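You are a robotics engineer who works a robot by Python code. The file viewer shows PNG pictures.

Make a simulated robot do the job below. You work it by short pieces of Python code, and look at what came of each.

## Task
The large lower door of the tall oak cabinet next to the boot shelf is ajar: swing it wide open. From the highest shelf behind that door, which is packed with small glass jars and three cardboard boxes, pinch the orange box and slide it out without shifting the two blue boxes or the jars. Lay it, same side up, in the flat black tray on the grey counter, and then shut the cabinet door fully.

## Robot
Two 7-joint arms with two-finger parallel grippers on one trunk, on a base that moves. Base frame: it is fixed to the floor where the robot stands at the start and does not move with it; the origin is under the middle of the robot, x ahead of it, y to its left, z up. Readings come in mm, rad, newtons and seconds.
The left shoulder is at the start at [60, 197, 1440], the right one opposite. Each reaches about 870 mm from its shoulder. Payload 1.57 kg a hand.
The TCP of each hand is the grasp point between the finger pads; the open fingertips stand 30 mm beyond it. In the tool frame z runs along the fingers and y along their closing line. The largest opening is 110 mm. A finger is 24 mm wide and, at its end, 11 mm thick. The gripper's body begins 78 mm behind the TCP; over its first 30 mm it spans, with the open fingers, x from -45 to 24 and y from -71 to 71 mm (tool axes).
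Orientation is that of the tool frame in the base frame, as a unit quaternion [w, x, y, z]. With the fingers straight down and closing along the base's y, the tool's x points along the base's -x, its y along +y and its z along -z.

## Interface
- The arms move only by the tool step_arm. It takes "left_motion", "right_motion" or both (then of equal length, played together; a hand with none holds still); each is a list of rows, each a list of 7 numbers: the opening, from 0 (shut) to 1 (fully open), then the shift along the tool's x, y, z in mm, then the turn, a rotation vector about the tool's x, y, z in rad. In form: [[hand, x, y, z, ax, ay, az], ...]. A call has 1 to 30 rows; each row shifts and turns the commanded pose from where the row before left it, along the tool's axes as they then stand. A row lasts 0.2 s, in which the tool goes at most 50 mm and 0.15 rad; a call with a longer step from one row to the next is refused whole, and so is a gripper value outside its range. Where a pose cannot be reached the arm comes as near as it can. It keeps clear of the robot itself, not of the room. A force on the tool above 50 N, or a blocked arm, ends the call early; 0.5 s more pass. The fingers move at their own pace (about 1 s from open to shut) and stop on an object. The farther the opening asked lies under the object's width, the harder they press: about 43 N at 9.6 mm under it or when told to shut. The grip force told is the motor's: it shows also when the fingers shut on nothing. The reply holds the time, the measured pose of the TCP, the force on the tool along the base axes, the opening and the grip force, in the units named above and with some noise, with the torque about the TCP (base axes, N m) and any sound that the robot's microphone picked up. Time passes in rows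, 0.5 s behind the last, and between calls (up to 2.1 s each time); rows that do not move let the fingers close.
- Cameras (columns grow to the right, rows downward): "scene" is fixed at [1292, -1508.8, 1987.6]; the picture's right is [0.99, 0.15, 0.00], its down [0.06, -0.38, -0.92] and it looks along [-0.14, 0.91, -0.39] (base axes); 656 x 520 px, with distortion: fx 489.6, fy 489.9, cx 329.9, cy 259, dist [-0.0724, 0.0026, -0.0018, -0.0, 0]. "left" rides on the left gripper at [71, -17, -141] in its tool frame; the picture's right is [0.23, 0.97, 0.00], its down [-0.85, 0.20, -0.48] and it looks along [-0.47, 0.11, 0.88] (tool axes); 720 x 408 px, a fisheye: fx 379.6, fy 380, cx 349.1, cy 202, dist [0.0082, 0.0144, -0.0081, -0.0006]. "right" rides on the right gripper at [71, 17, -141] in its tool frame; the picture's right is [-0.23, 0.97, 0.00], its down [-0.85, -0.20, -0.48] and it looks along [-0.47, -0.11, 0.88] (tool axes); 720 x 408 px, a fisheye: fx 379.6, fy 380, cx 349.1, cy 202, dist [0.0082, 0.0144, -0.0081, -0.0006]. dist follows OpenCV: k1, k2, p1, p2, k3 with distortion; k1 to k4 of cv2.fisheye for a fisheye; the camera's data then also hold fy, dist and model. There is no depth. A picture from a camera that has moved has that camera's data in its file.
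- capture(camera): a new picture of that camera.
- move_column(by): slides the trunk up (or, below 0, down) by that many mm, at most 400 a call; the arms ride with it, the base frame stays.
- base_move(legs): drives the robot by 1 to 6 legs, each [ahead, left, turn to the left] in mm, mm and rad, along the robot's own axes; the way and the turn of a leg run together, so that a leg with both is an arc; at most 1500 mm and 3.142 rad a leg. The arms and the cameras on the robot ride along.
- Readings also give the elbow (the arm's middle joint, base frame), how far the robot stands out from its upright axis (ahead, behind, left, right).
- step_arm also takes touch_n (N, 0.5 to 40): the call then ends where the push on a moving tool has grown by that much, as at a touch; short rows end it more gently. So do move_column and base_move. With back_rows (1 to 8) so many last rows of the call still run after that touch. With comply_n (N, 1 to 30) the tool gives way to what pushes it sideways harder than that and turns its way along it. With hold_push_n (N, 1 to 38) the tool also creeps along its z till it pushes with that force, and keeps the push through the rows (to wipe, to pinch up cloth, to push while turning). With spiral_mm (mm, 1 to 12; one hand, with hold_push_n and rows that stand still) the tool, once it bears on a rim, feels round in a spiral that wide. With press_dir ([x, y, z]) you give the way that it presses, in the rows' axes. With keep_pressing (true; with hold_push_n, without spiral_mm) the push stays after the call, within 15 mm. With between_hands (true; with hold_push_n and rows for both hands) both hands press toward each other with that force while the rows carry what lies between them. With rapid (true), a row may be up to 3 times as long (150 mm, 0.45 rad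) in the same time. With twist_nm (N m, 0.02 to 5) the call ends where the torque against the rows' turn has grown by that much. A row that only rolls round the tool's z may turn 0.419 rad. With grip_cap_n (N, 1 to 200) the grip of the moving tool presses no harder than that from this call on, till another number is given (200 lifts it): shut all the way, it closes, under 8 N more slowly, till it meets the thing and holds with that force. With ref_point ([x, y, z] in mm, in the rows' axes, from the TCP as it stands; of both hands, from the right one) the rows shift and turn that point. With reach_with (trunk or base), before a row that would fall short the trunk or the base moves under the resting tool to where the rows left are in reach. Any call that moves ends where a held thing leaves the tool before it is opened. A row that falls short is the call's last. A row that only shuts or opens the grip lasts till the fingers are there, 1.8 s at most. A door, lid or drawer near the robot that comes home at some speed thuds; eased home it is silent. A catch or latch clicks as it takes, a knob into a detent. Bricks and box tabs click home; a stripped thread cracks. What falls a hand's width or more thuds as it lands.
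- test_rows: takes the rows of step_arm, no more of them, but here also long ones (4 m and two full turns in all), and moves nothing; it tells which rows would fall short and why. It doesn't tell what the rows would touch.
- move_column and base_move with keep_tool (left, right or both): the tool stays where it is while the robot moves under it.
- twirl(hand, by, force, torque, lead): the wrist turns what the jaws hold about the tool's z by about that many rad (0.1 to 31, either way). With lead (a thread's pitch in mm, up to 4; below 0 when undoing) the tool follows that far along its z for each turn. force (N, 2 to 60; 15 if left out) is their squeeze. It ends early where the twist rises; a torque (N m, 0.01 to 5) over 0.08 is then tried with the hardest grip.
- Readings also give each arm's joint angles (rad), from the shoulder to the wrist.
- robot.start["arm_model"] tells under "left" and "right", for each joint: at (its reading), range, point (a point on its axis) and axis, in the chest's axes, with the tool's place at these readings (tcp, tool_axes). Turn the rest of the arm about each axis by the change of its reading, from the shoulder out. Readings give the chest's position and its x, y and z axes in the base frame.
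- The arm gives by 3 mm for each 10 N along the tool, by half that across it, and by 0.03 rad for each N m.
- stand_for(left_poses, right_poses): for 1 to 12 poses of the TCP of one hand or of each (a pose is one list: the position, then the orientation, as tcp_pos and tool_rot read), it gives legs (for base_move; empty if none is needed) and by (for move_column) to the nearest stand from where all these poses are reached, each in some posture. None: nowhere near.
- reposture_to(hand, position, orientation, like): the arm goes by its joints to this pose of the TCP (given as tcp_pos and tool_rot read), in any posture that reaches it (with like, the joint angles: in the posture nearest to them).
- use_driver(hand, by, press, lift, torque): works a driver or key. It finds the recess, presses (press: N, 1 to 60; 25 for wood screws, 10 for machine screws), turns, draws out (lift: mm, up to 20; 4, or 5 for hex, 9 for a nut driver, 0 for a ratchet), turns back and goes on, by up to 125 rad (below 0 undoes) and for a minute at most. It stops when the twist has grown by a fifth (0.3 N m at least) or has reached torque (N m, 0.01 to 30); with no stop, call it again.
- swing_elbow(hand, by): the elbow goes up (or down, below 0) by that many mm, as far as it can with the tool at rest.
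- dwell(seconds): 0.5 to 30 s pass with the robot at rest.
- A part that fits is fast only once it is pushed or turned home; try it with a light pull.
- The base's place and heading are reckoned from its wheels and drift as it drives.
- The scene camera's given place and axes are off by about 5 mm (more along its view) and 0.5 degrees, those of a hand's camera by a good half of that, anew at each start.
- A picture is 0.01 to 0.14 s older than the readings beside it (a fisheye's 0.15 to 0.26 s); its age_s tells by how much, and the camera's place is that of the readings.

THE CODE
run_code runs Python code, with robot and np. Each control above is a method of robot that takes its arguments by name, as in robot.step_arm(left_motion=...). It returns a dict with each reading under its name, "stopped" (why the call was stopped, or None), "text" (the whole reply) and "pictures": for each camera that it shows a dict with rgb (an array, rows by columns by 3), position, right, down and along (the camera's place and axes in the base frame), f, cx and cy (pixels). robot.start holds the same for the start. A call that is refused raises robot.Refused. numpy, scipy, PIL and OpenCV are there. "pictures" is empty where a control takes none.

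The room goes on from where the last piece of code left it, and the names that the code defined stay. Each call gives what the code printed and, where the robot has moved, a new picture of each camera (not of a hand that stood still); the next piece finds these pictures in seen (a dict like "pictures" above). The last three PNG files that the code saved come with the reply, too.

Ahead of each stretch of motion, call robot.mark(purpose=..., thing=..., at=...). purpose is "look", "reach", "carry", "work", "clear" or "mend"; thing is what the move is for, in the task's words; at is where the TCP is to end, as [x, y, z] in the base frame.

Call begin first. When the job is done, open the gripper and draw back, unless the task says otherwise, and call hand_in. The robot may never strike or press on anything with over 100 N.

Request:
begin()

```text
The code runs in /workdir/runs/start0.
clock: 0.0
left_tcp_pos: [460.0, 231.2, 1638.3]
left_tool_rot: [0.0, 0.0, 1.0, 0.001]
left_contact_force: [0.1, 0.3, 0.1]
left_torque: [0.01, 0.01, -0.01]
left_gripper_width: 110.1
left_grip_force: 0.1
left_joint angles: [0.14, 0.363, 0.03, 0.789, -0.005, 1.993, -0.113]
left_elbow: [200.8, 214.3, 1718.4]
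right_tcp_pos: [368.1, -83.8, 1666.0]
right_tool_rot: [0.003, 0.0, 1.0, 0.002]
right_contact_force: [0.6, -0.1, -0.2]
right_torque: [0.0, -0.02, 0.0]
right_gripper_width: 109.8
right_grip_force: 0.0
right_joint angles: [-0.37, 0.138, 0.024, 0.99, -0.009, 2.018, 0.391]
right_elbow: [133.4, -167.4, 1742.8]
trunk travel left (down, up): [-935.0, 55.0]
robot x, y, heading: [2.1, -1.4, -0.001]
stands out: [505.0, 301.0, 303.0, 296.0]
chest position: [-6.1, -13.9, 1439.4]
chest axes: [[1.0, -0.0001, 0.0046], [0.0001, 1.0, 0.0087], [-0.0046, -0.0087, 1.0]]
at 0 s; pictures: scene, right, left
```

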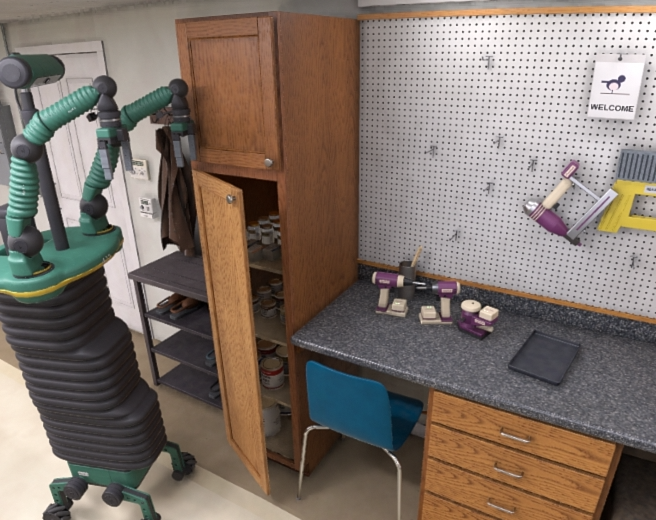

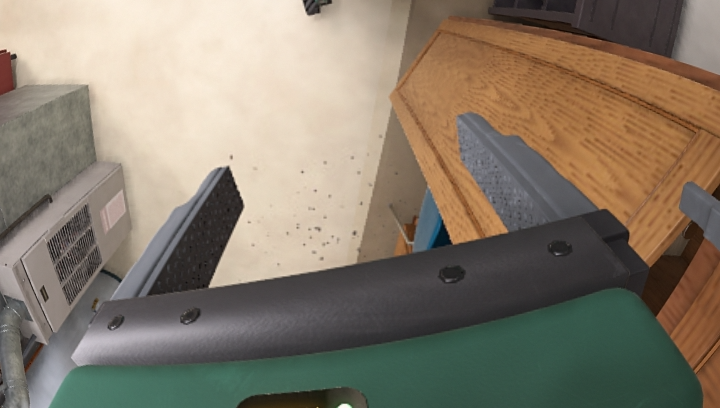

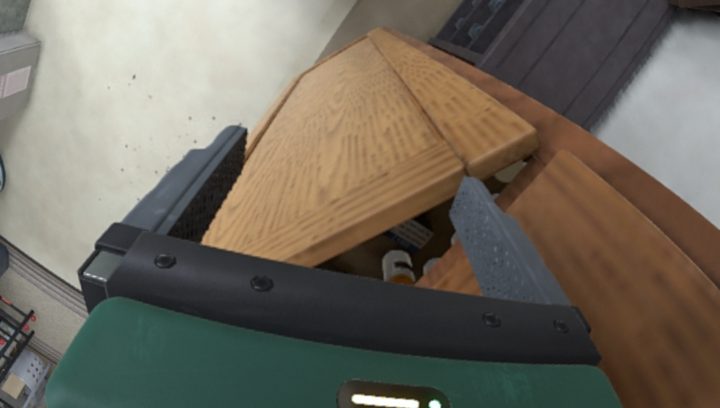

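```python
import cv2, json
from PIL import Image
print(robot.start.keys())
for k,v in robot.start['pictures'].items():
    print(k,{kk:(vv if kk!='rgb' else vv.shape) for kk,vv in v.items()})
print(json.dumps(robot.start['arm_model']))
print(robot.start['text'])
sc=robot.start['pictures']['scene']['rgb']
Image.fromarray(sc).resize((1640,1300),Image.LANCZOS).save('s0.png')
Image.fromarray(sc[140:520,140:400]).resize((1040,1520),Image.LANCZOS).save('s1.png')
```

```text
dict_keys(['stopped', 'text', 'clock', 'left_tcp_pos', 'left_tool_rot', 'left_contact_force', 'left_torque', 'left_gripper_width', 'left_grip_force', 'left_joint angles', 'left_elbow', 'right_tcp_pos', 'right_tool_rot', 'right_contact_force', 'right_torque', 'right_gripper_width', 'right_grip_force', 'right_joint angles', 'right_elbow', 'trunk travel left (down, up)', 'robot x, y, heading', 'stands out', 'chest position', 'chest axes', 'pictures', 'arm_model'])
scene {'position': array([ 1292. , -1508.8,  1987.6]), 'right': array([0.9879, 0.1548, 0.    ]), 'down': array([ 0.0599, -0.3822, -0.9221]), 'along': array([-0.1427,  0.911 , -0.3869]), 'f': 489.6, 'cx': 329.9, 'cy': 259.0, 'fy': 489.9, 'dist': array([-0.0724,  0.0026, -0.0018, -0.    ,  0.    ]), 'model': 'radial', 'age_s': 0.123, 'rgb': (520, 656, 3)}
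right {'position': array([ 295.5,  -65.8, 1806.9]), 'right': array([0.2291, 0.9734, 0.0048]), 'down': array([ 0.8519, -0.2028,  0.4829]), 'along': array([ 0.471 , -0.1065, -0.8757]), 'f': 379.6, 'cx': 349.1, 'cy': 202.0, 'fy': 380.0, 'dist': array([ 0.0082,  0.0144, -0.0081, -0.0006]), 'model': 'fisheye', 'age_s': 0.239, 'rgb': (408, 720, 3)}
left {'position': array([ 389.1,  214.7, 1777.6]), 'right': array([-0.2273,  0.9739,  0.0013]), 'down': array([0.8536, 0.1986, 0.4815]), 'along': array([ 0.4687,  0.1106, -0.8765]), 'f': 379.6, 'cx': 349.1, 'cy': 202.0, 'fy': 380.0, 'dist': array([ 0.0082,  0.0144, -0.0081, -0.0006]), 'model': 'fisheye', 'age_s': 0.193, 'rgb': (408, 720, 3)}
{"left": {"at": [0.13963, 0.36233, 0.03002, 0.78906, -0.00471, 1.99369, -0.11292], "range": [[-2.25147, 2.25147], [-0.31416, 2.70526], [-2.56563, 2.56563], [0.03491, 2.56563], [-2.86234, 2.86234], [-2.00713, 2.00713], [-3.00197, 3.00197]], "point": [[66.1, 208.8, -102.6], [66.6, 209.7, -2.6], [99.7, 215.0, 84.4], [209.9, 231.0, 274.5], [285.6, 240.8, 346.8], [476.8, 263.9, 431.4], [476.3, 262.8, 361.4]], "axis": [[0.0046, 0.0087, 1.0], [-0.1392, 0.9902, -0.008], [-0.3552, -0.0574, -0.933], [-0.1114, 0.9936, -0.0188], [-0.9089, -0.1095, -0.4023], [-0.1133, 0.9935, -0.0144], [0.0071, 0.0153, 0.9999]], "slides": [false, false, false, false, false, false, false], "tcp": [475.1, 260.1, 188.5], "tool_axes": [[-1.0, -0.0004, 0.0071], [-0.0005, 0.9999, -0.0153], [-0.0071, -0.0153, -0.9999]]}, "right": {"at": [-0.36966, 0.13718, 0.02496, 0.98908, -0.00908, 2.01795, 0.3906], "range": [[-2.25147, 2.25147], [-0.31416, 2.70526], [-2.56563, 2.56563], [0.03491, 2.56563], [-2.86234, 2.86234], [-2.00713, 2.00713], [-3.00197, 3.00197]], "point": [[66.2, -185.6, -99.2], [66.6, -184.7, 0.8], [78.9, -179.3, 93.1], [140.1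, -153.2, 303.1], [208.9, -124.3, 377.1], [384.8, -50.8, 466.2], [384.4, -51.8, 396.2]], "axis": [[-0.0046, -0.0087, -1.0], [-0.3613, 0.9324, -0.0064], [0.132, 0.058, 0.9895], [-0.3842, 0.9233, -0.0028], [0.836, 0.3492, 0.4233], [-0.3806, 0.9247, -0.011], [-0.0051, -0.014, -0.9999]], "slides": [false, false, false, false, false, false, false], "tcp": [383.6, -54.3, 223.2], "tool_axes": [[-1.0, 0.0003, 0.0051], [0.0002, 0.9999, -0.014], [-0.0051, -0.014, -0.9999]]}}
clock: 0.0
left_tcp_pos: [460.0, 231.2, 1638.3]
left_tool_rot: [0.0, 0.0, 1.0, 0.001]
left_contact_force: [0.1, 0.3, 0.1]
left_torque: [0.01, 0.01, -0.01]
left_gripper_width: 110.1
left_grip_force: 0.1
left_joint angles: [0.14, 0.363, 0.03, 0.789, -0.005, 1.993, -0.113]
left_elbow: [200.8, 214.3, 1718.4]
right_tcp_pos: [368.1, -83.8, 1666.0]
right_tool_rot: [0.003, 0.0, 1.0, 0.002]
right_contact_force: [0.6, -0.1, -0.2]
right_torque: [0.0, -0.02, 0.0]
right_gripper_width: 109.8
right_grip_force: 0.0
right_joint angles: [-0.37, 0.138, 0.024, 0.99, -0.009, 2.018, 0.391]
right_elbow: [133.4, -167.4, 1742.8]
trunk travel left (down, up): [-935.0, 55.0]
robot x, y, heading: [2.1, -1.4, -0.001]
stands out: [505.0, 301.0, 303.0, 296.0]
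chest position: [-6.1, -13.9, 1439.4]
chest axes: [[1.0, -0.0001, 0.0046], [0.0001, 1.0, 0.0087], [-0.0046, -0.0087, 1.0]]
at 0 s; pictures: s0.png, s1.png
```

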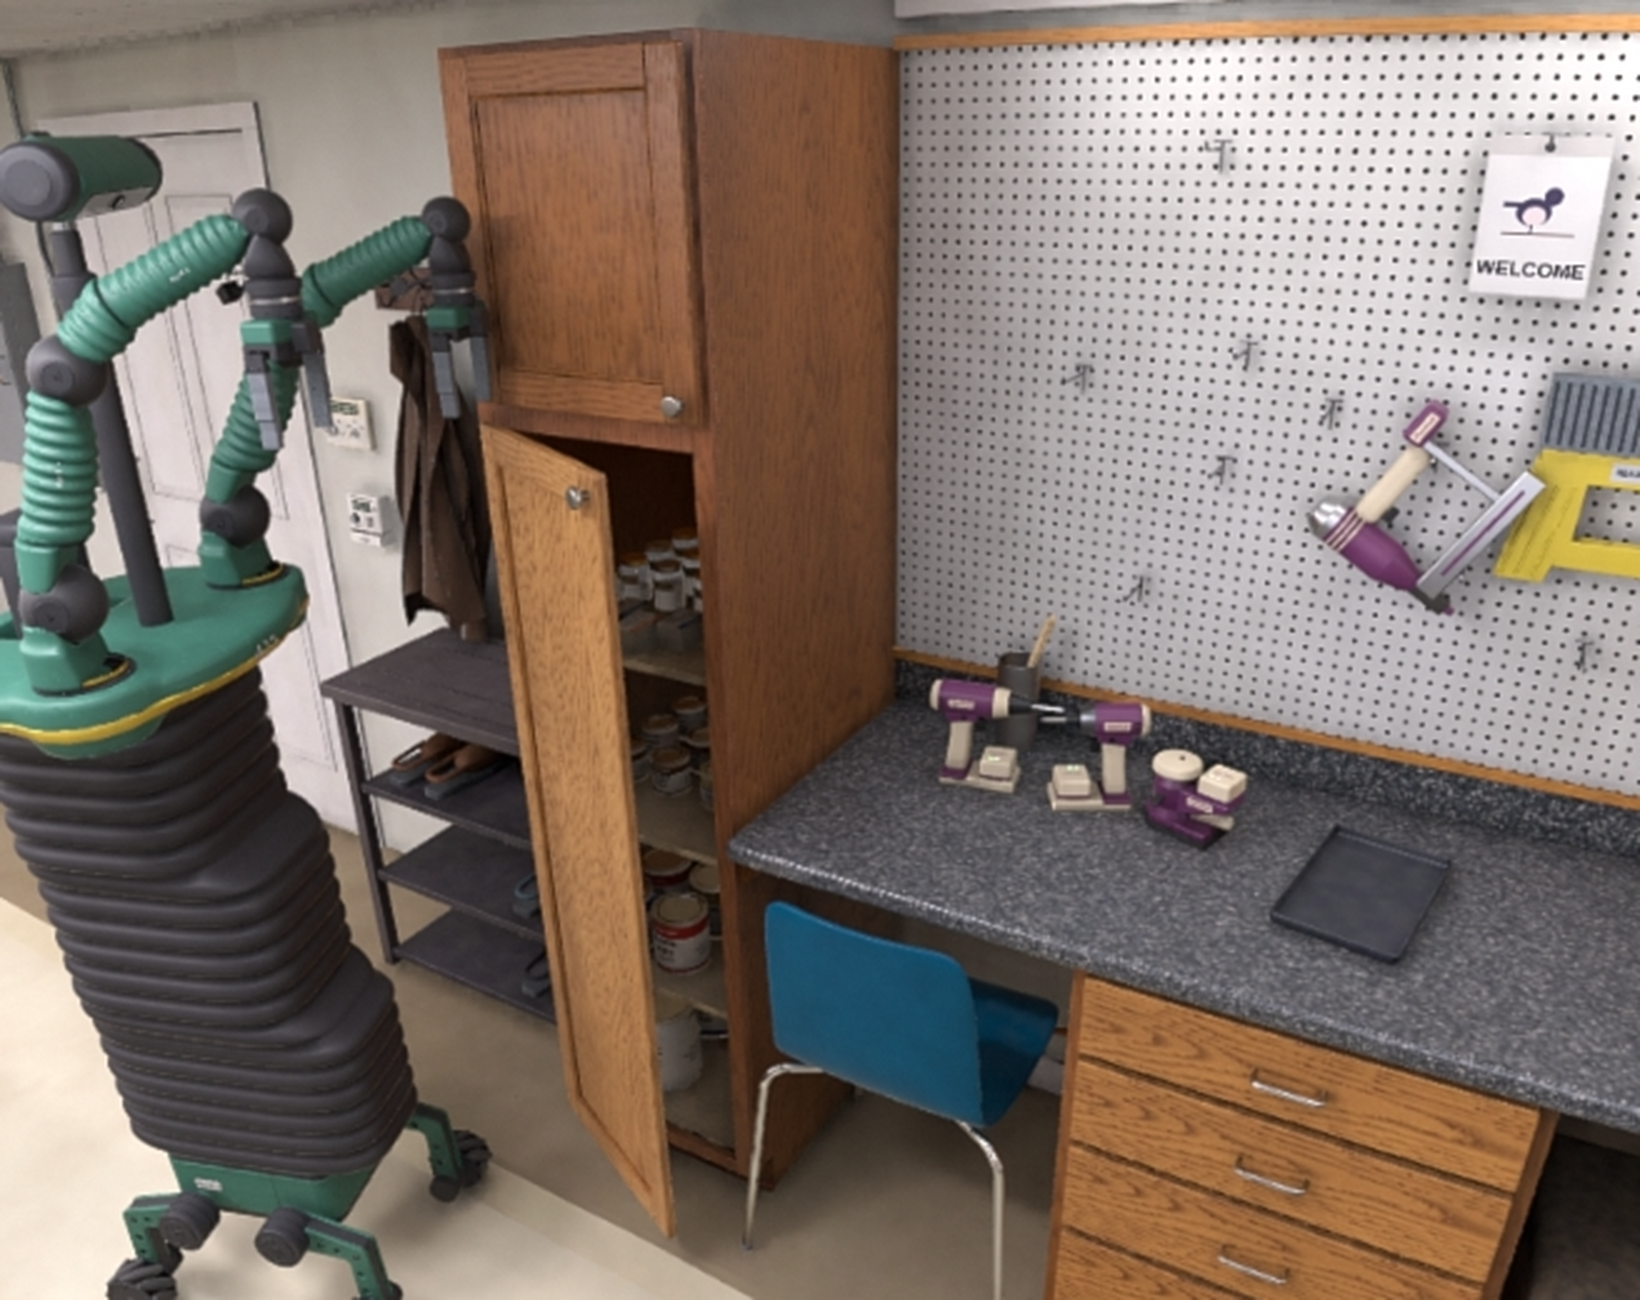

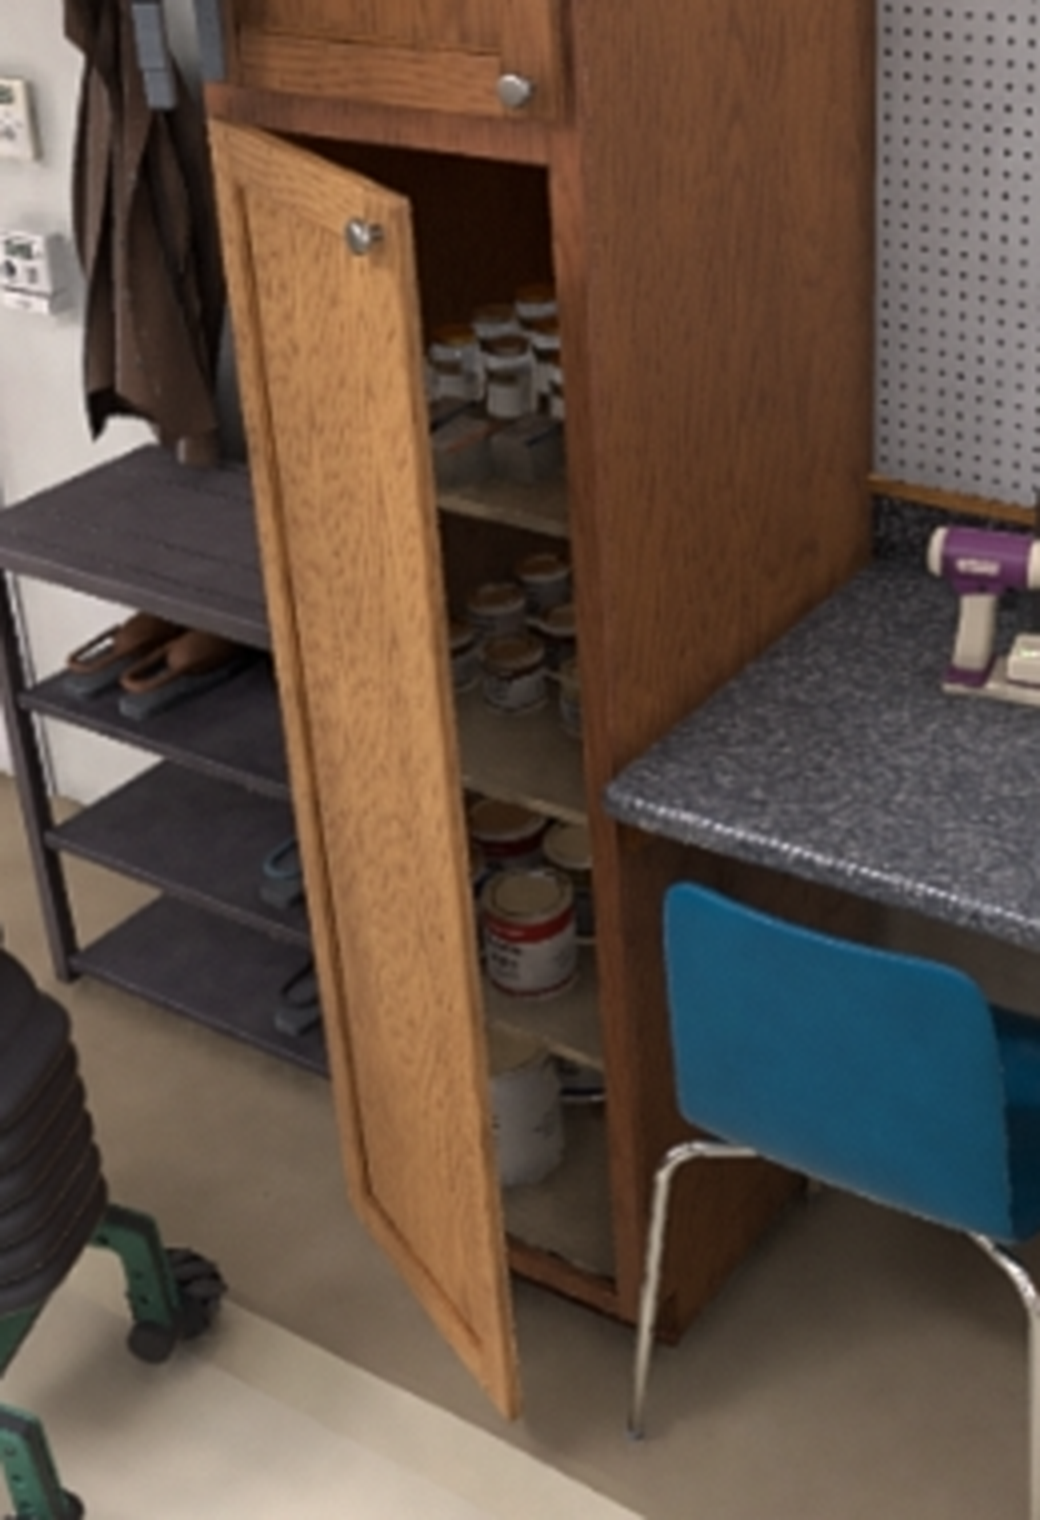

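```python
from scipy.spatial.transform import Rotation as Rot
from scipy.optimize import least_squares
np.set_printoptions(precision=3,suppress=True)
def K(p): return np.array([[p['f'],0,p['cx']],[0,p.get('fy',p['f']),p['cy']],[0,0,1.]])
def Rc(p):
    M=np.array([p['right'],p['down'],p['along']]).T
    u,s,vt=np.linalg.svd(M); return u@vt
def ray(p,uv):
    pts=np.array([[uv]],float)
    if p['model']=='fisheye':
        xd=(uv[0]-p['cx'])/p['f']; yd=(uv[1]-p['cy'])/p['fy']; td=np.hypot(xd,yd); th=td; k=p['dist']
        for i in range(30): th=td/(1+k[0]*th**2+k[1]*th**4+k[2]*th**6+k[3]*th**8)
        d=np.array([np.sin(th)*xd/max(td,1e-9),np.sin(th)*yd/max(td,1e-9),np.cos(th)])
    else:
        n=cv2.undistortPoints(pts,K(p),np.array(p['dist']))[0,0]; d=np.array([n[0],n[1],1.])
    d=Rc(p)@d; return d/np.linalg.norm(d)
def proj(p,X):
    X=np.atleast_2d(np.array(X,float)); c=(X-p['position'])@Rc(p)
    if p['model']=='fisheye':
        r=np.hypot(c[:,0],c[:,1]); th=np.arctan2(r,c[:,2]); k=p['dist']
        td=th*(1+k[0]*th**2+k[1]*th**4+k[2]*th**6+k[3]*th**8)
        o=np.stack([p['f']*td*c[:,0]/np.maximum(r,1e-9)+p['cx'],p['fy']*td*c[:,1]/np.maximum(r,1e-9)+p['cy']],1)
    else:
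        o=cv2.projectPoints(c.reshape(-1,1,3),np.zeros(3),np.zeros(3),K(p),np.array(p['dist']))[0].reshape(-1,2)
    return o[0] if len(o)==1 else o
def onz(p,uv,z):
    d=ray(p,uv); return p['position']+d*(z-p['position'][2])/d[2]
def onplane(p,uv,P0,n):
    d=ray(p,uv); return p['position']+d*((np.array(P0)-p['position'])@n)/(d@n)
def tri(obs):
    A=np.zeros((3,3));b=np.zeros(3)
    for p,uv in obs:
        d=ray(p,uv);M=np.eye(3)-np.outer(d,d);A+=M;b+=M@p['position']
    X=np.linalg.solve(A,b)
    return X,[np.round(proj(p,X)-np.array(uv),1) for p,uv in obs]
def crop(p,box,s,name,gamma=1.0,grid=10):
    rgb=p['rgb'] if isinstance(p,dict) else p
    x0,y0,x1,y1=box
    im=rgb[y0:y1,x0:x1].astype(np.float32)
    im=(255*(np.clip(im,0,255)/255)**gamma).astype(np.float32)
    im=np.clip(cv2.resize(im,None,fx=s,fy=s,interpolation=cv2.INTER_CUBIC),0,255).astype(np.uint8).copy()
    for x in range((x0+grid-1)//grid*grid,x1,grid):
        X=int((x-x0+.5)*s); cv2.line(im,(X,0),(X,8),(255,255,0),1); cv2.putText(im,str(x),(X-12,20),0,0.35,(255,255,0),1)
        for y in range((y0+grid-1)//grid*grid,y1,grid):
            cv2.circle(im,(X,int((y-y0+.5)*s)),1,(0,255,255),-1)
    for y in range((y0+grid-1)//grid*grid,y1,grid):
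        Y=int((y-y0+.5)*s); cv2.line(im,(0,Y),(8,Y),(255,255,0),1); cv2.putText(im,str(y),(10,Y+4),0,0.35,(255,255,0),1)
    Image.fromarray(im).save(name)
def avgcap(cam,n=6):
    ps=[robot.capture(camera=cam)['pictures'][cam] for i in range(n)]
    p=dict(ps[-1]); p['rgb']=np.mean([q['rgb'].astype(np.float32) for q in ps],0); return p
S0=robot.start['pictures']['scene'];L0=robot.start['pictures']['left'];R0=robot.start['pictures']['right']
r=robot.capture(camera='scene'); print(r['text'])
crop(L0,(180,0,640,320),3,'a.png',0.8,20)
crop(R0,(360,0,720,320),4,'b.png',0.8,20)
crop(S0,(180,140,310,300),9,'c.png',0.7,10)
```

```text
taken
at 0 s; pictures: a.png, b.png, c.png
```

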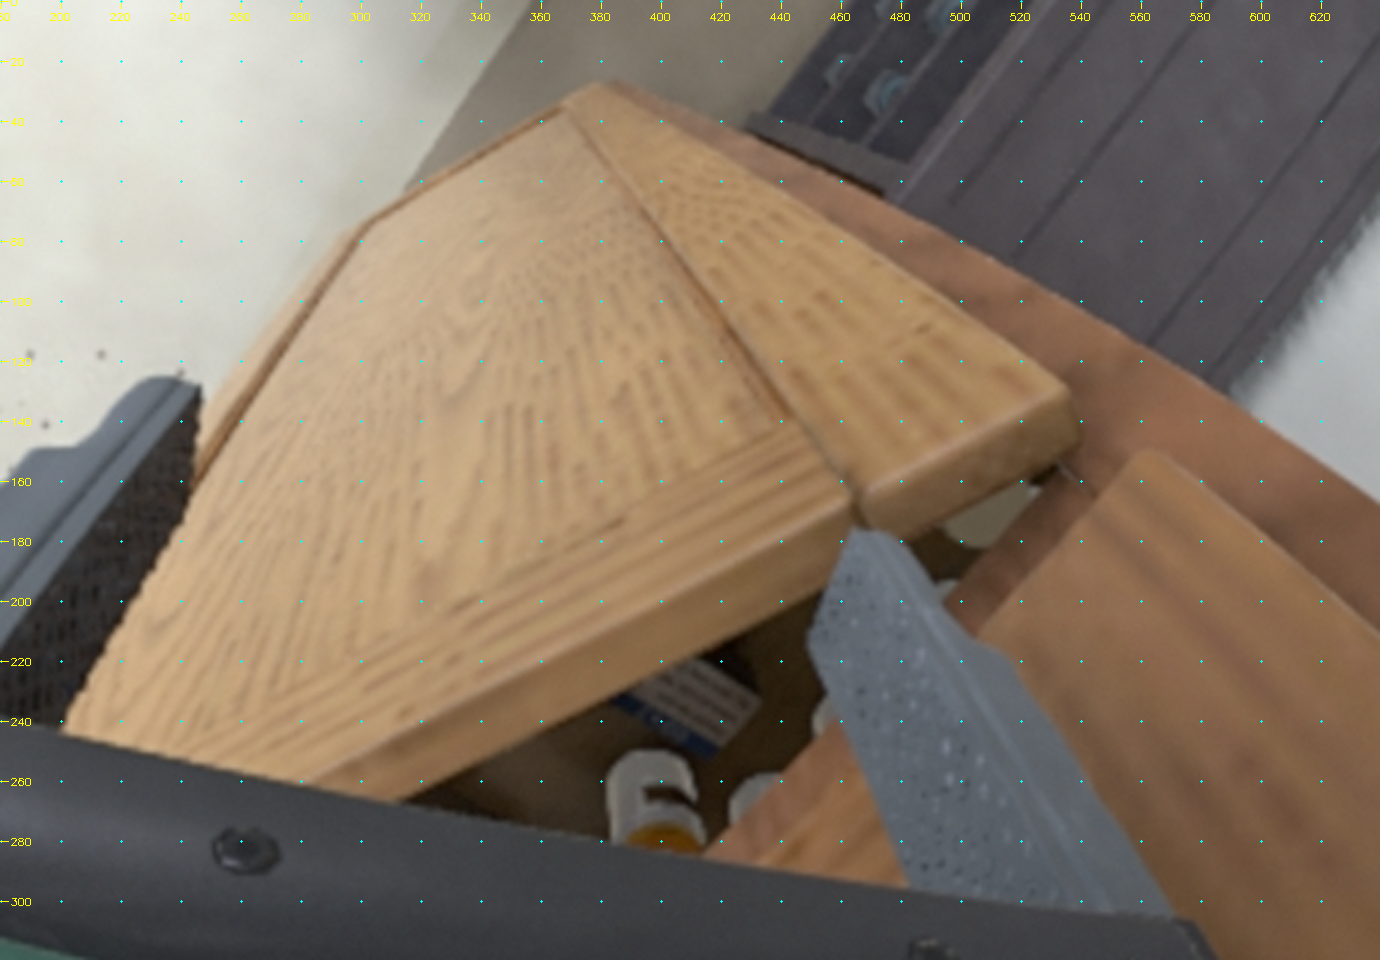

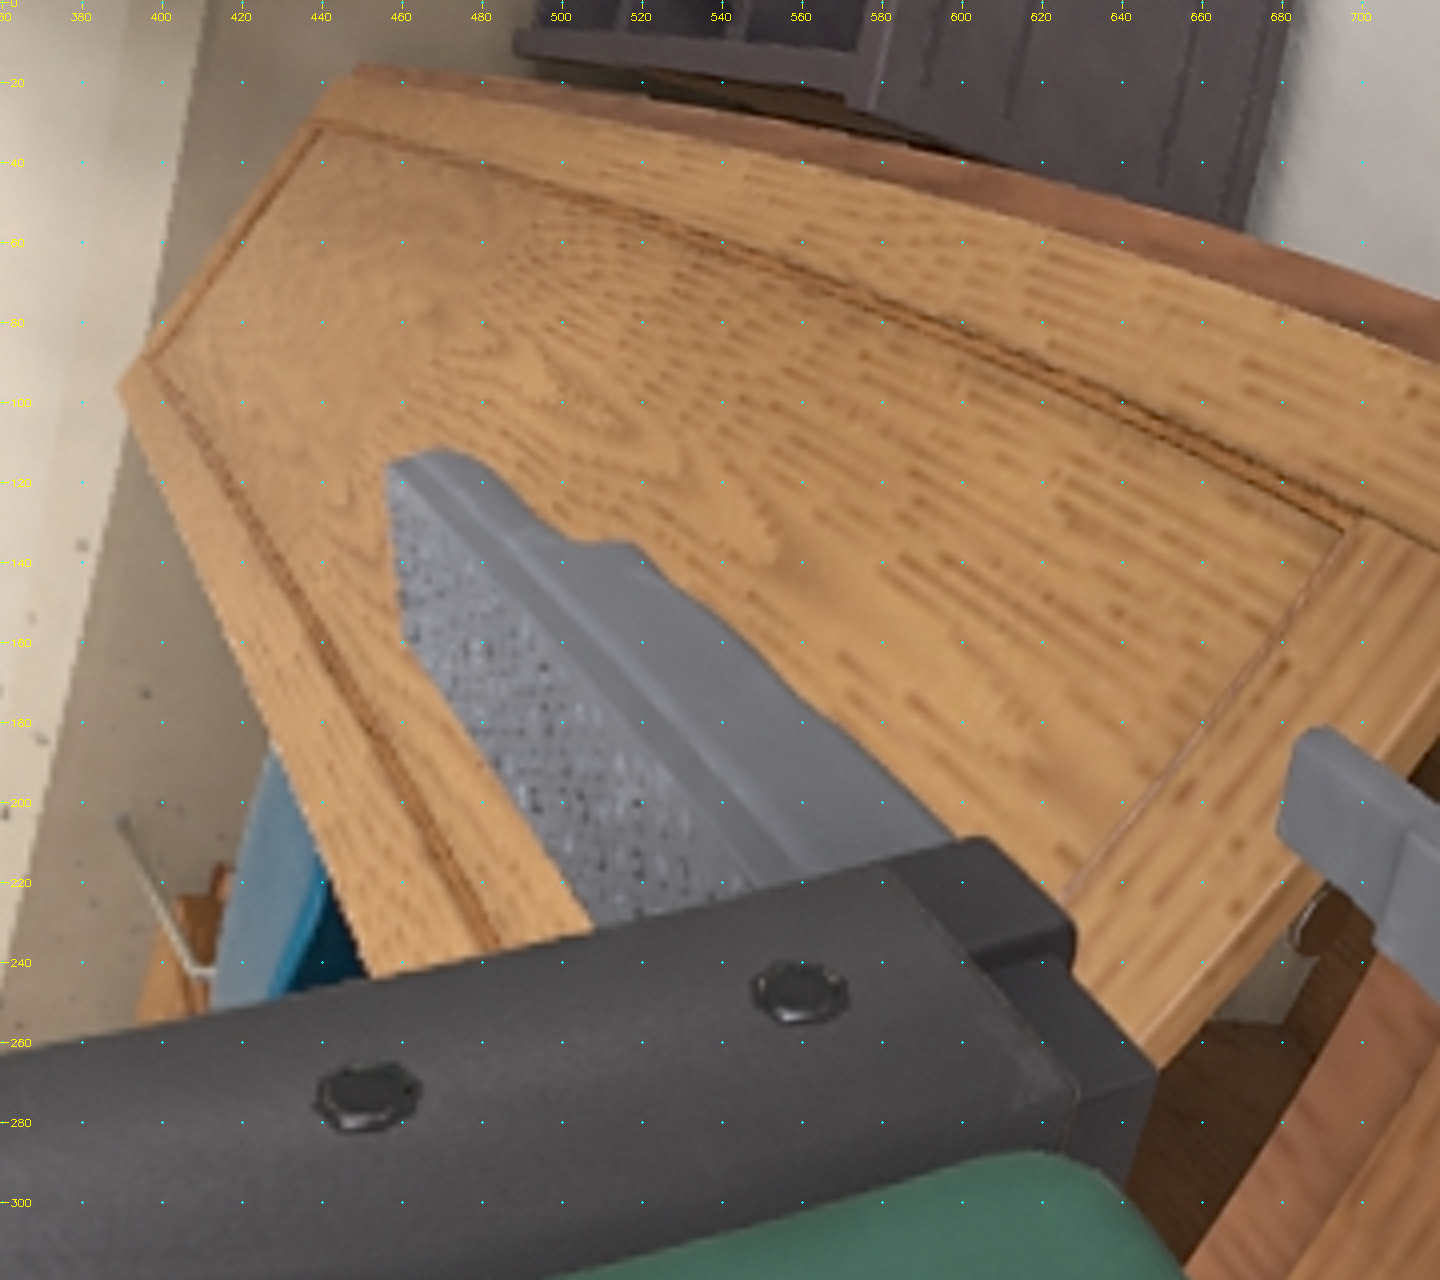

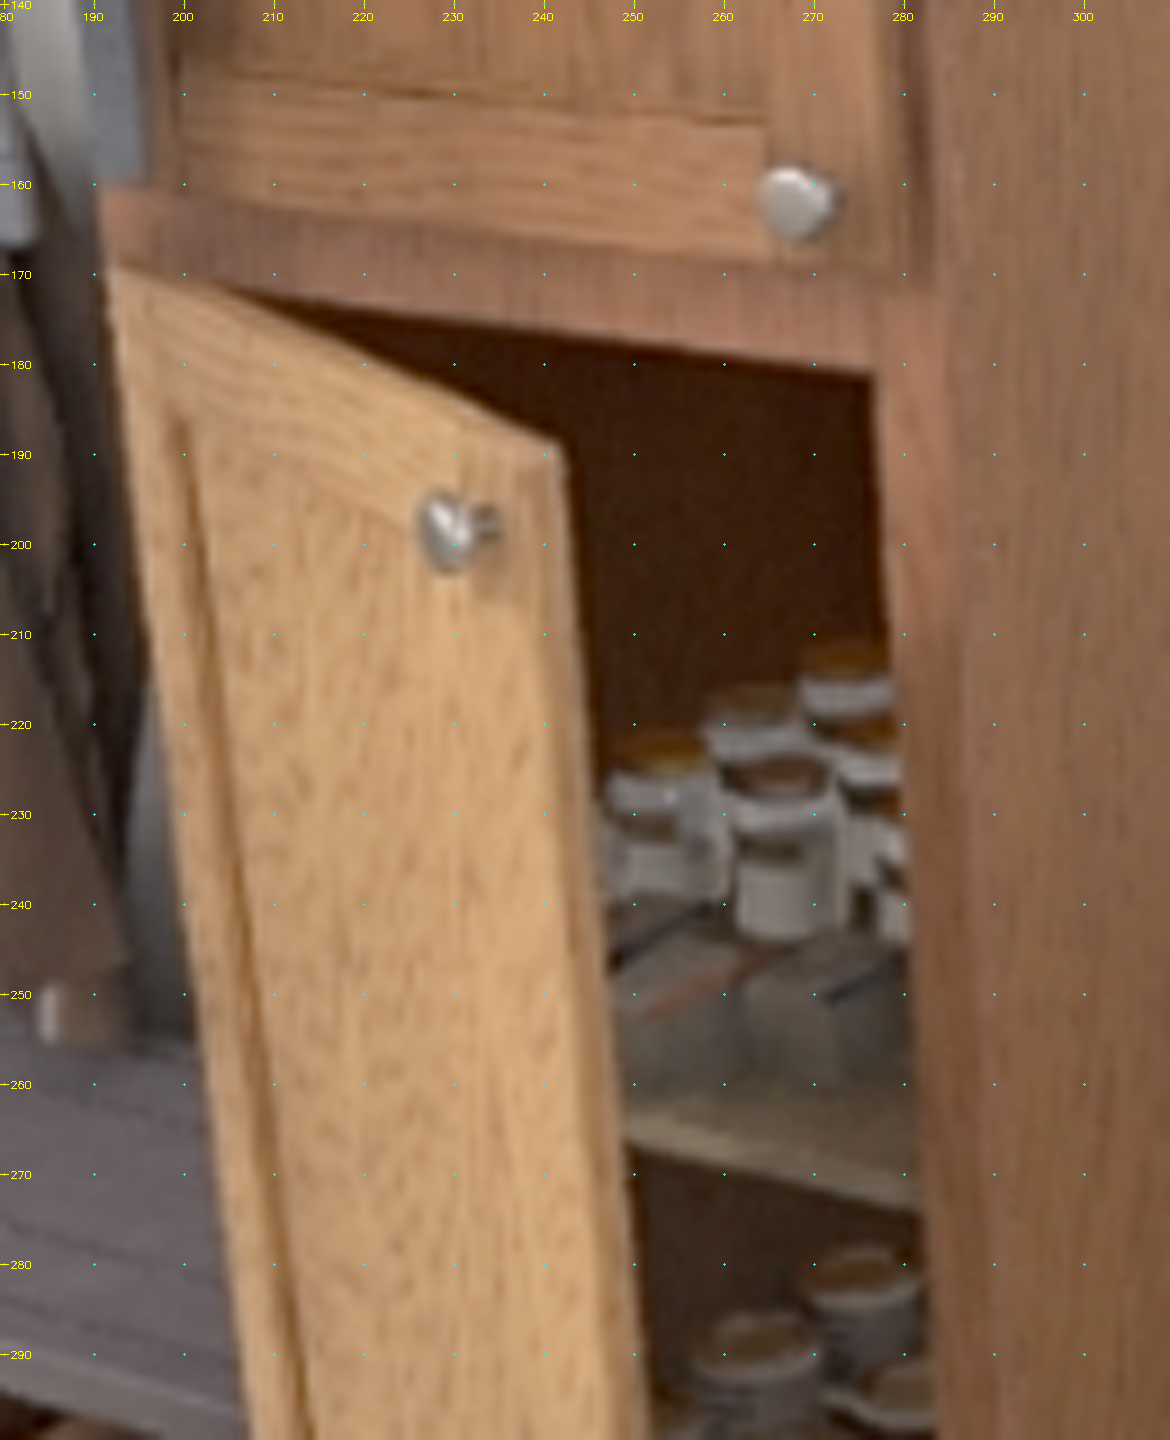

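```python
SA=avgcap('scene',8)
print('door top hinge side outer',tri([(S0,(191.6,170)),(L0,(535,128))]))
print('panel top hinge corner',tri([(S0,(198,186)),(L0,(445,139)),(R0,(700,128))]))
print('door bottom free',tri([(S0,(267,495)),(R0,(389,96))]))
print('door bottom hinge',tri([(S0,(228,442)),(R0,(445,19)),(L0,(378,28))]))
print('panel bottom hinge',tri([(S0,(230.5,437)),(R0,(437,29)),(L0,(367,34))]))
print('panel bottom free',tri([(S0,(260,479)),(R0,(395,88)),(L0,(299,75))]))
print('chair foot',tri([(S0,(298.5,499)),(R0,(390,205))]))
print('upper door bottom left',tri([(S0,(195,161)),(L0,(562,149))]))
for n,uv in dict(cab_foot=(308,475),bootleg=(156,385),chairfoot=(298.5,499),wheelL=(188,475)).items(): print(n,onz(S0,uv,0))
crop(SA,(210,400,330,520),10,'a.png',0.7,10)
crop(SA,(165,0,375,200),7,'b.png',0.8,10)
crop(SA,(235,200,295,285),16,'c.png',0.6,10)
```

```text
door top hinge side outer (array([ 427.47 ,  351.1  , 1553.648]), [array([-0.3,  0.1]), array([0.5, 1.7])])
panel top hinge corner (array([ 464.418,  313.642, 1497.54 ]), [array([-0.5,  0.1]), array([ 3.5, -1.2]), array([-1.1,  3. ])])
door bottom free (array([734.155,  42.111, 111.965]), [array([-4.3,  2.3]), array([3.5, 3.4])])
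door bottom hinge (array([434.086, 356.764,  98.39 ]), [array([-3.6,  1.6]), array([2.6, 3.3]), array([0.6, 0.2])])
panel bottom hinge (array([468.352, 305.712, 180.252]), [array([-4.7,  2.4]), array([5.3, 3.7]), array([-1.1,  0.1])])
panel bottom free (array([694.632,  72.324, 174.546]), [array([-4.6,  2.5]), array([4.1, 4.8]), array([ 0.3, -1. ])])
chair foot (array([1015.63 , -123.304,  427.323]), [array([ 16.6, -14.7]), array([-15.9, -13. ])])
upper door bottom left (array([ 434.899,  361.574, 1584.778]), [array([-1.7,  1.1]), array([ 3.4, 12.8])])
cab_foot [892.798 310.003   0.   ]
bootleg [-237.761  881.222   -0.   ]
chairfoot [876.326 153.816   0.   ]
wheelL [281.016 204.571   0.   ]
at 0 s; pictures: a.png, b.png, c.png
```

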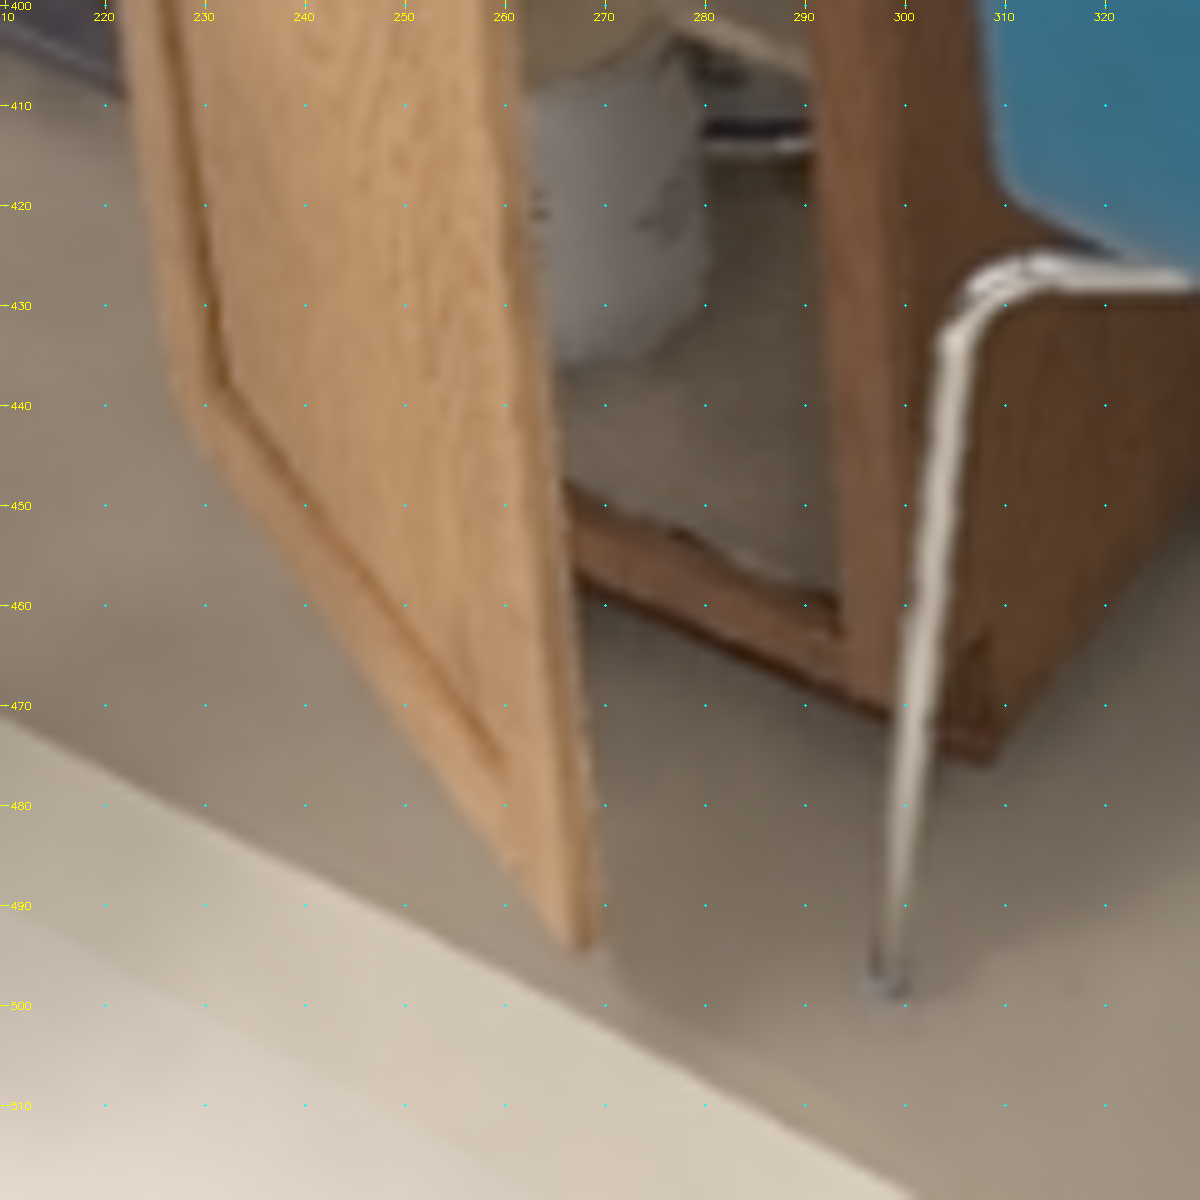

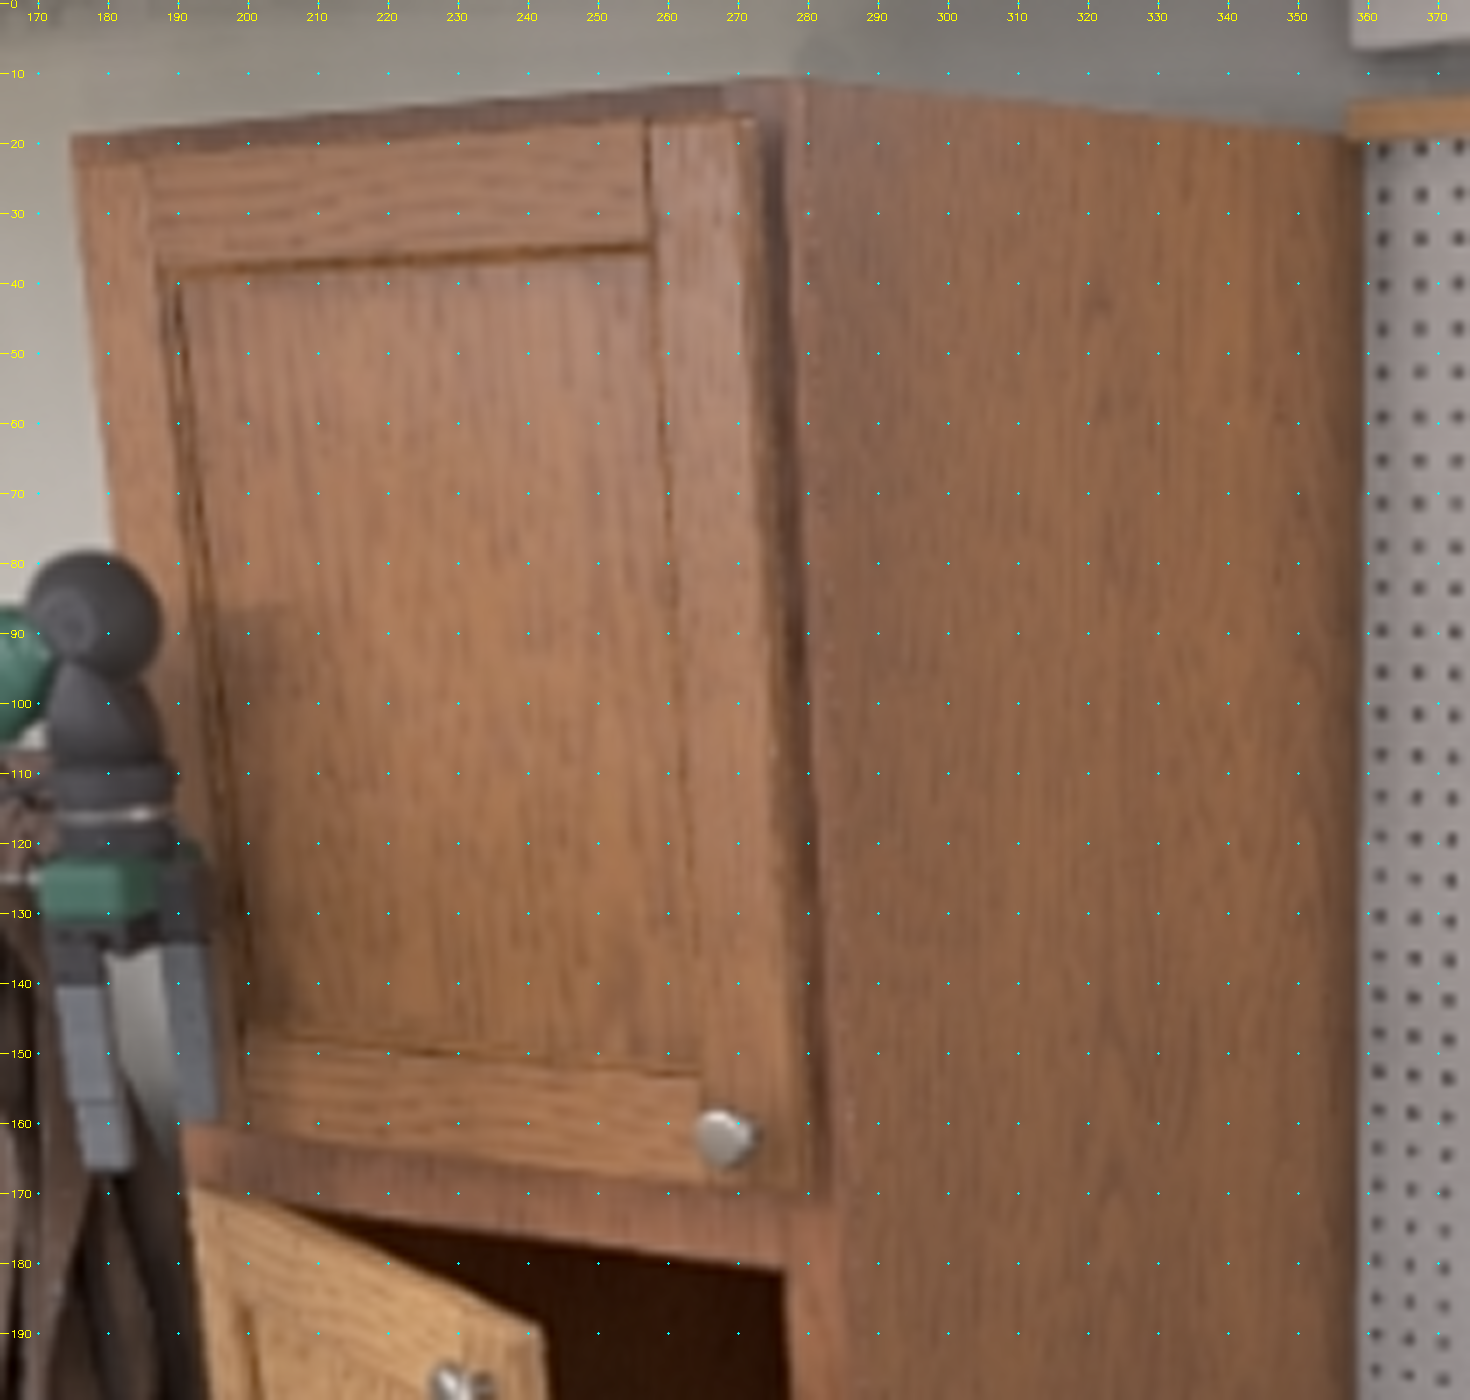

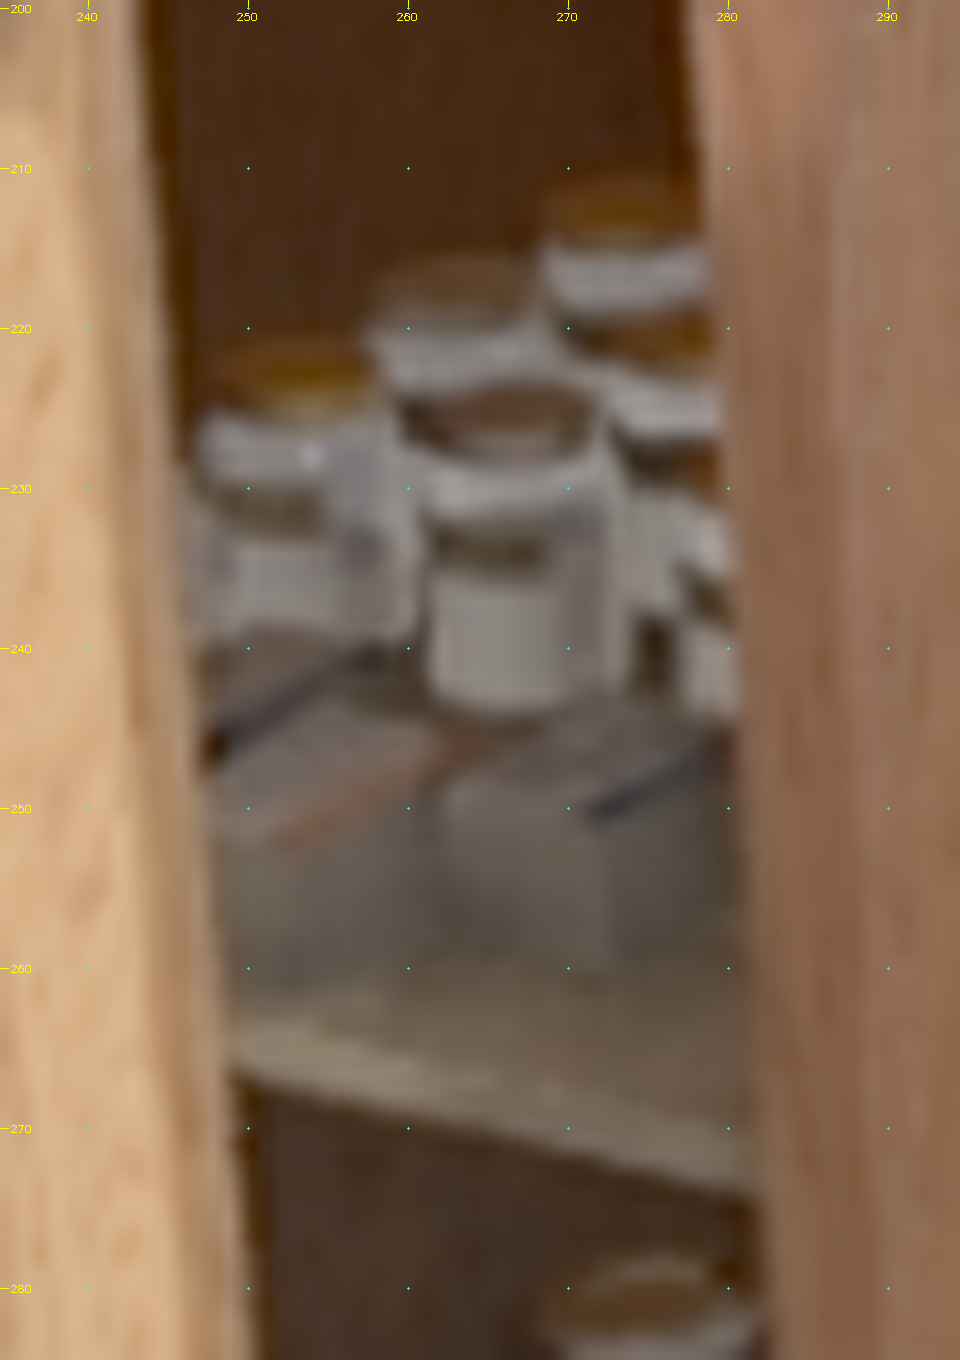

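```python
g=SA['rgb'].mean(2).astype(np.float32)
dog=cv2.GaussianBlur(g,(0,0),2.2)-cv2.GaussianBlur(g,(0,0),0.8)
mx=cv2.dilate(dog,np.ones((3,3)))
ys,xs=np.where((dog==mx)&(dog>10))
pts=[]
for x,y in zip(xs,ys):
    if 362<x<653 and 18<y<255 and cv2.GaussianBlur(g[y-4:y+5,x-2:x+3],(0,0),2).mean()>110:
        dx=(dog[y,x+1]-dog[y,x-1])/(2*(2*dog[y,x]-dog[y,x+1]-dog[y,x-1])); dy=(dog[y+1,x]-dog[y-1,x])/(2*(2*dog[y,x]-dog[y+1,x]-dog[y-1,x]))
        pts.append((x+dx,y+dy))
pts=np.array(pts); print(len(pts))
un=cv2.undistortPoints(pts.reshape(-1,1,2),K(S0),S0['dist']).reshape(-1,2)
from scipy.spatial import cKDTree
T=cKDTree(pts)
i0=T.query((430,90))[1]
ir=T.query(pts[i0]+(5.5,0.3))[1]; idn=T.query(pts[i0]+(-0.4,6))[1]; ird=T.query(pts[ir]+pts[idn]-pts[i0])[1]
print(pts[[i0,ir,idn,ird]])
A=np.array([un[ir]-un[i0],un[idn]-un[i0],un[i0]]).T; H=np.vstack([A,[0,0,1]])
for rad in [2,3,4,6,8,12,16,22,30,45]:
    q=np.c_[un,np.ones(len(un))]@np.linalg.inv(H).T; q=q[:,:2]/q[:,2:]
    ij=np.round(q); ok=(np.abs(ij).max(1)<=rad)&(np.abs(q-ij).max(1)<0.2)
    H,_=cv2.findHomography(ij[ok],un[ok])
print(ok.sum(),np.abs(q-ij)[ok].mean())
obj=np.c_[ij[ok]*25.4,np.zeros(ok.sum())]
_,rv,tv=cv2.solvePnP(obj,pts[ok],K(S0),S0['dist'])
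Rp=cv2.Rodrigues(rv)[0]
print(Rc(S0)@Rp, Rc(S0)@tv[:,0]+S0['position'])
def quatR(q): return Rot.from_quat([q[1],q[2],q[3],q[0]]).as_matrix()
def Rquat(R):
    q=Rot.from_matrix(R).as_quat(); return [q[3],q[0],q[1],q[2]]
for h in ['left','right']:
    P=np.array(robot.start[h+'_tcp_pos']);R=quatR(robot.start[h+'_tool_rot'])
    for y in (-66,-55,55,66):
        print(h,y,[proj(S0,P+R@np.array([x,y,30])) for x in (-12,12)])
crop(SA,(85,110,205,190),12,'a.png',0.8,10)
```

```text
1616
[[427.909  91.432]
 [433.846  91.624]
 [427.675  97.787]
 [433.543  98.019]]
1522 0.0117300554426
[[ 0.935  0.015  0.353]
 [-0.354  0.008  0.935]
 [ 0.011 -1.     0.013]] [1365.446  646.212 1850.169]
left -66 [array([180.418, 166.833]), array([174.375, 166.666])]
left -55 [array([181.697, 166.197]), array([175.682, 166.033])]
left 55 [array([193.759, 160.214]), array([188.022, 160.068])]
left 66 [array([194.897, 159.65 ]), array([189.187, 159.506])]
right -66 [array([108.932, 178.816]), array([102.098, 178.652])]
right -55 [array([110.88 , 177.977]), array([104.082, 177.816])]
right 55 [array([129.111, 170.152]), array([122.647, 170.019])]
right 66 [array([130.817, 169.422]), array([124.385, 169.291])]
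at 0 s; pictures: a.png
```

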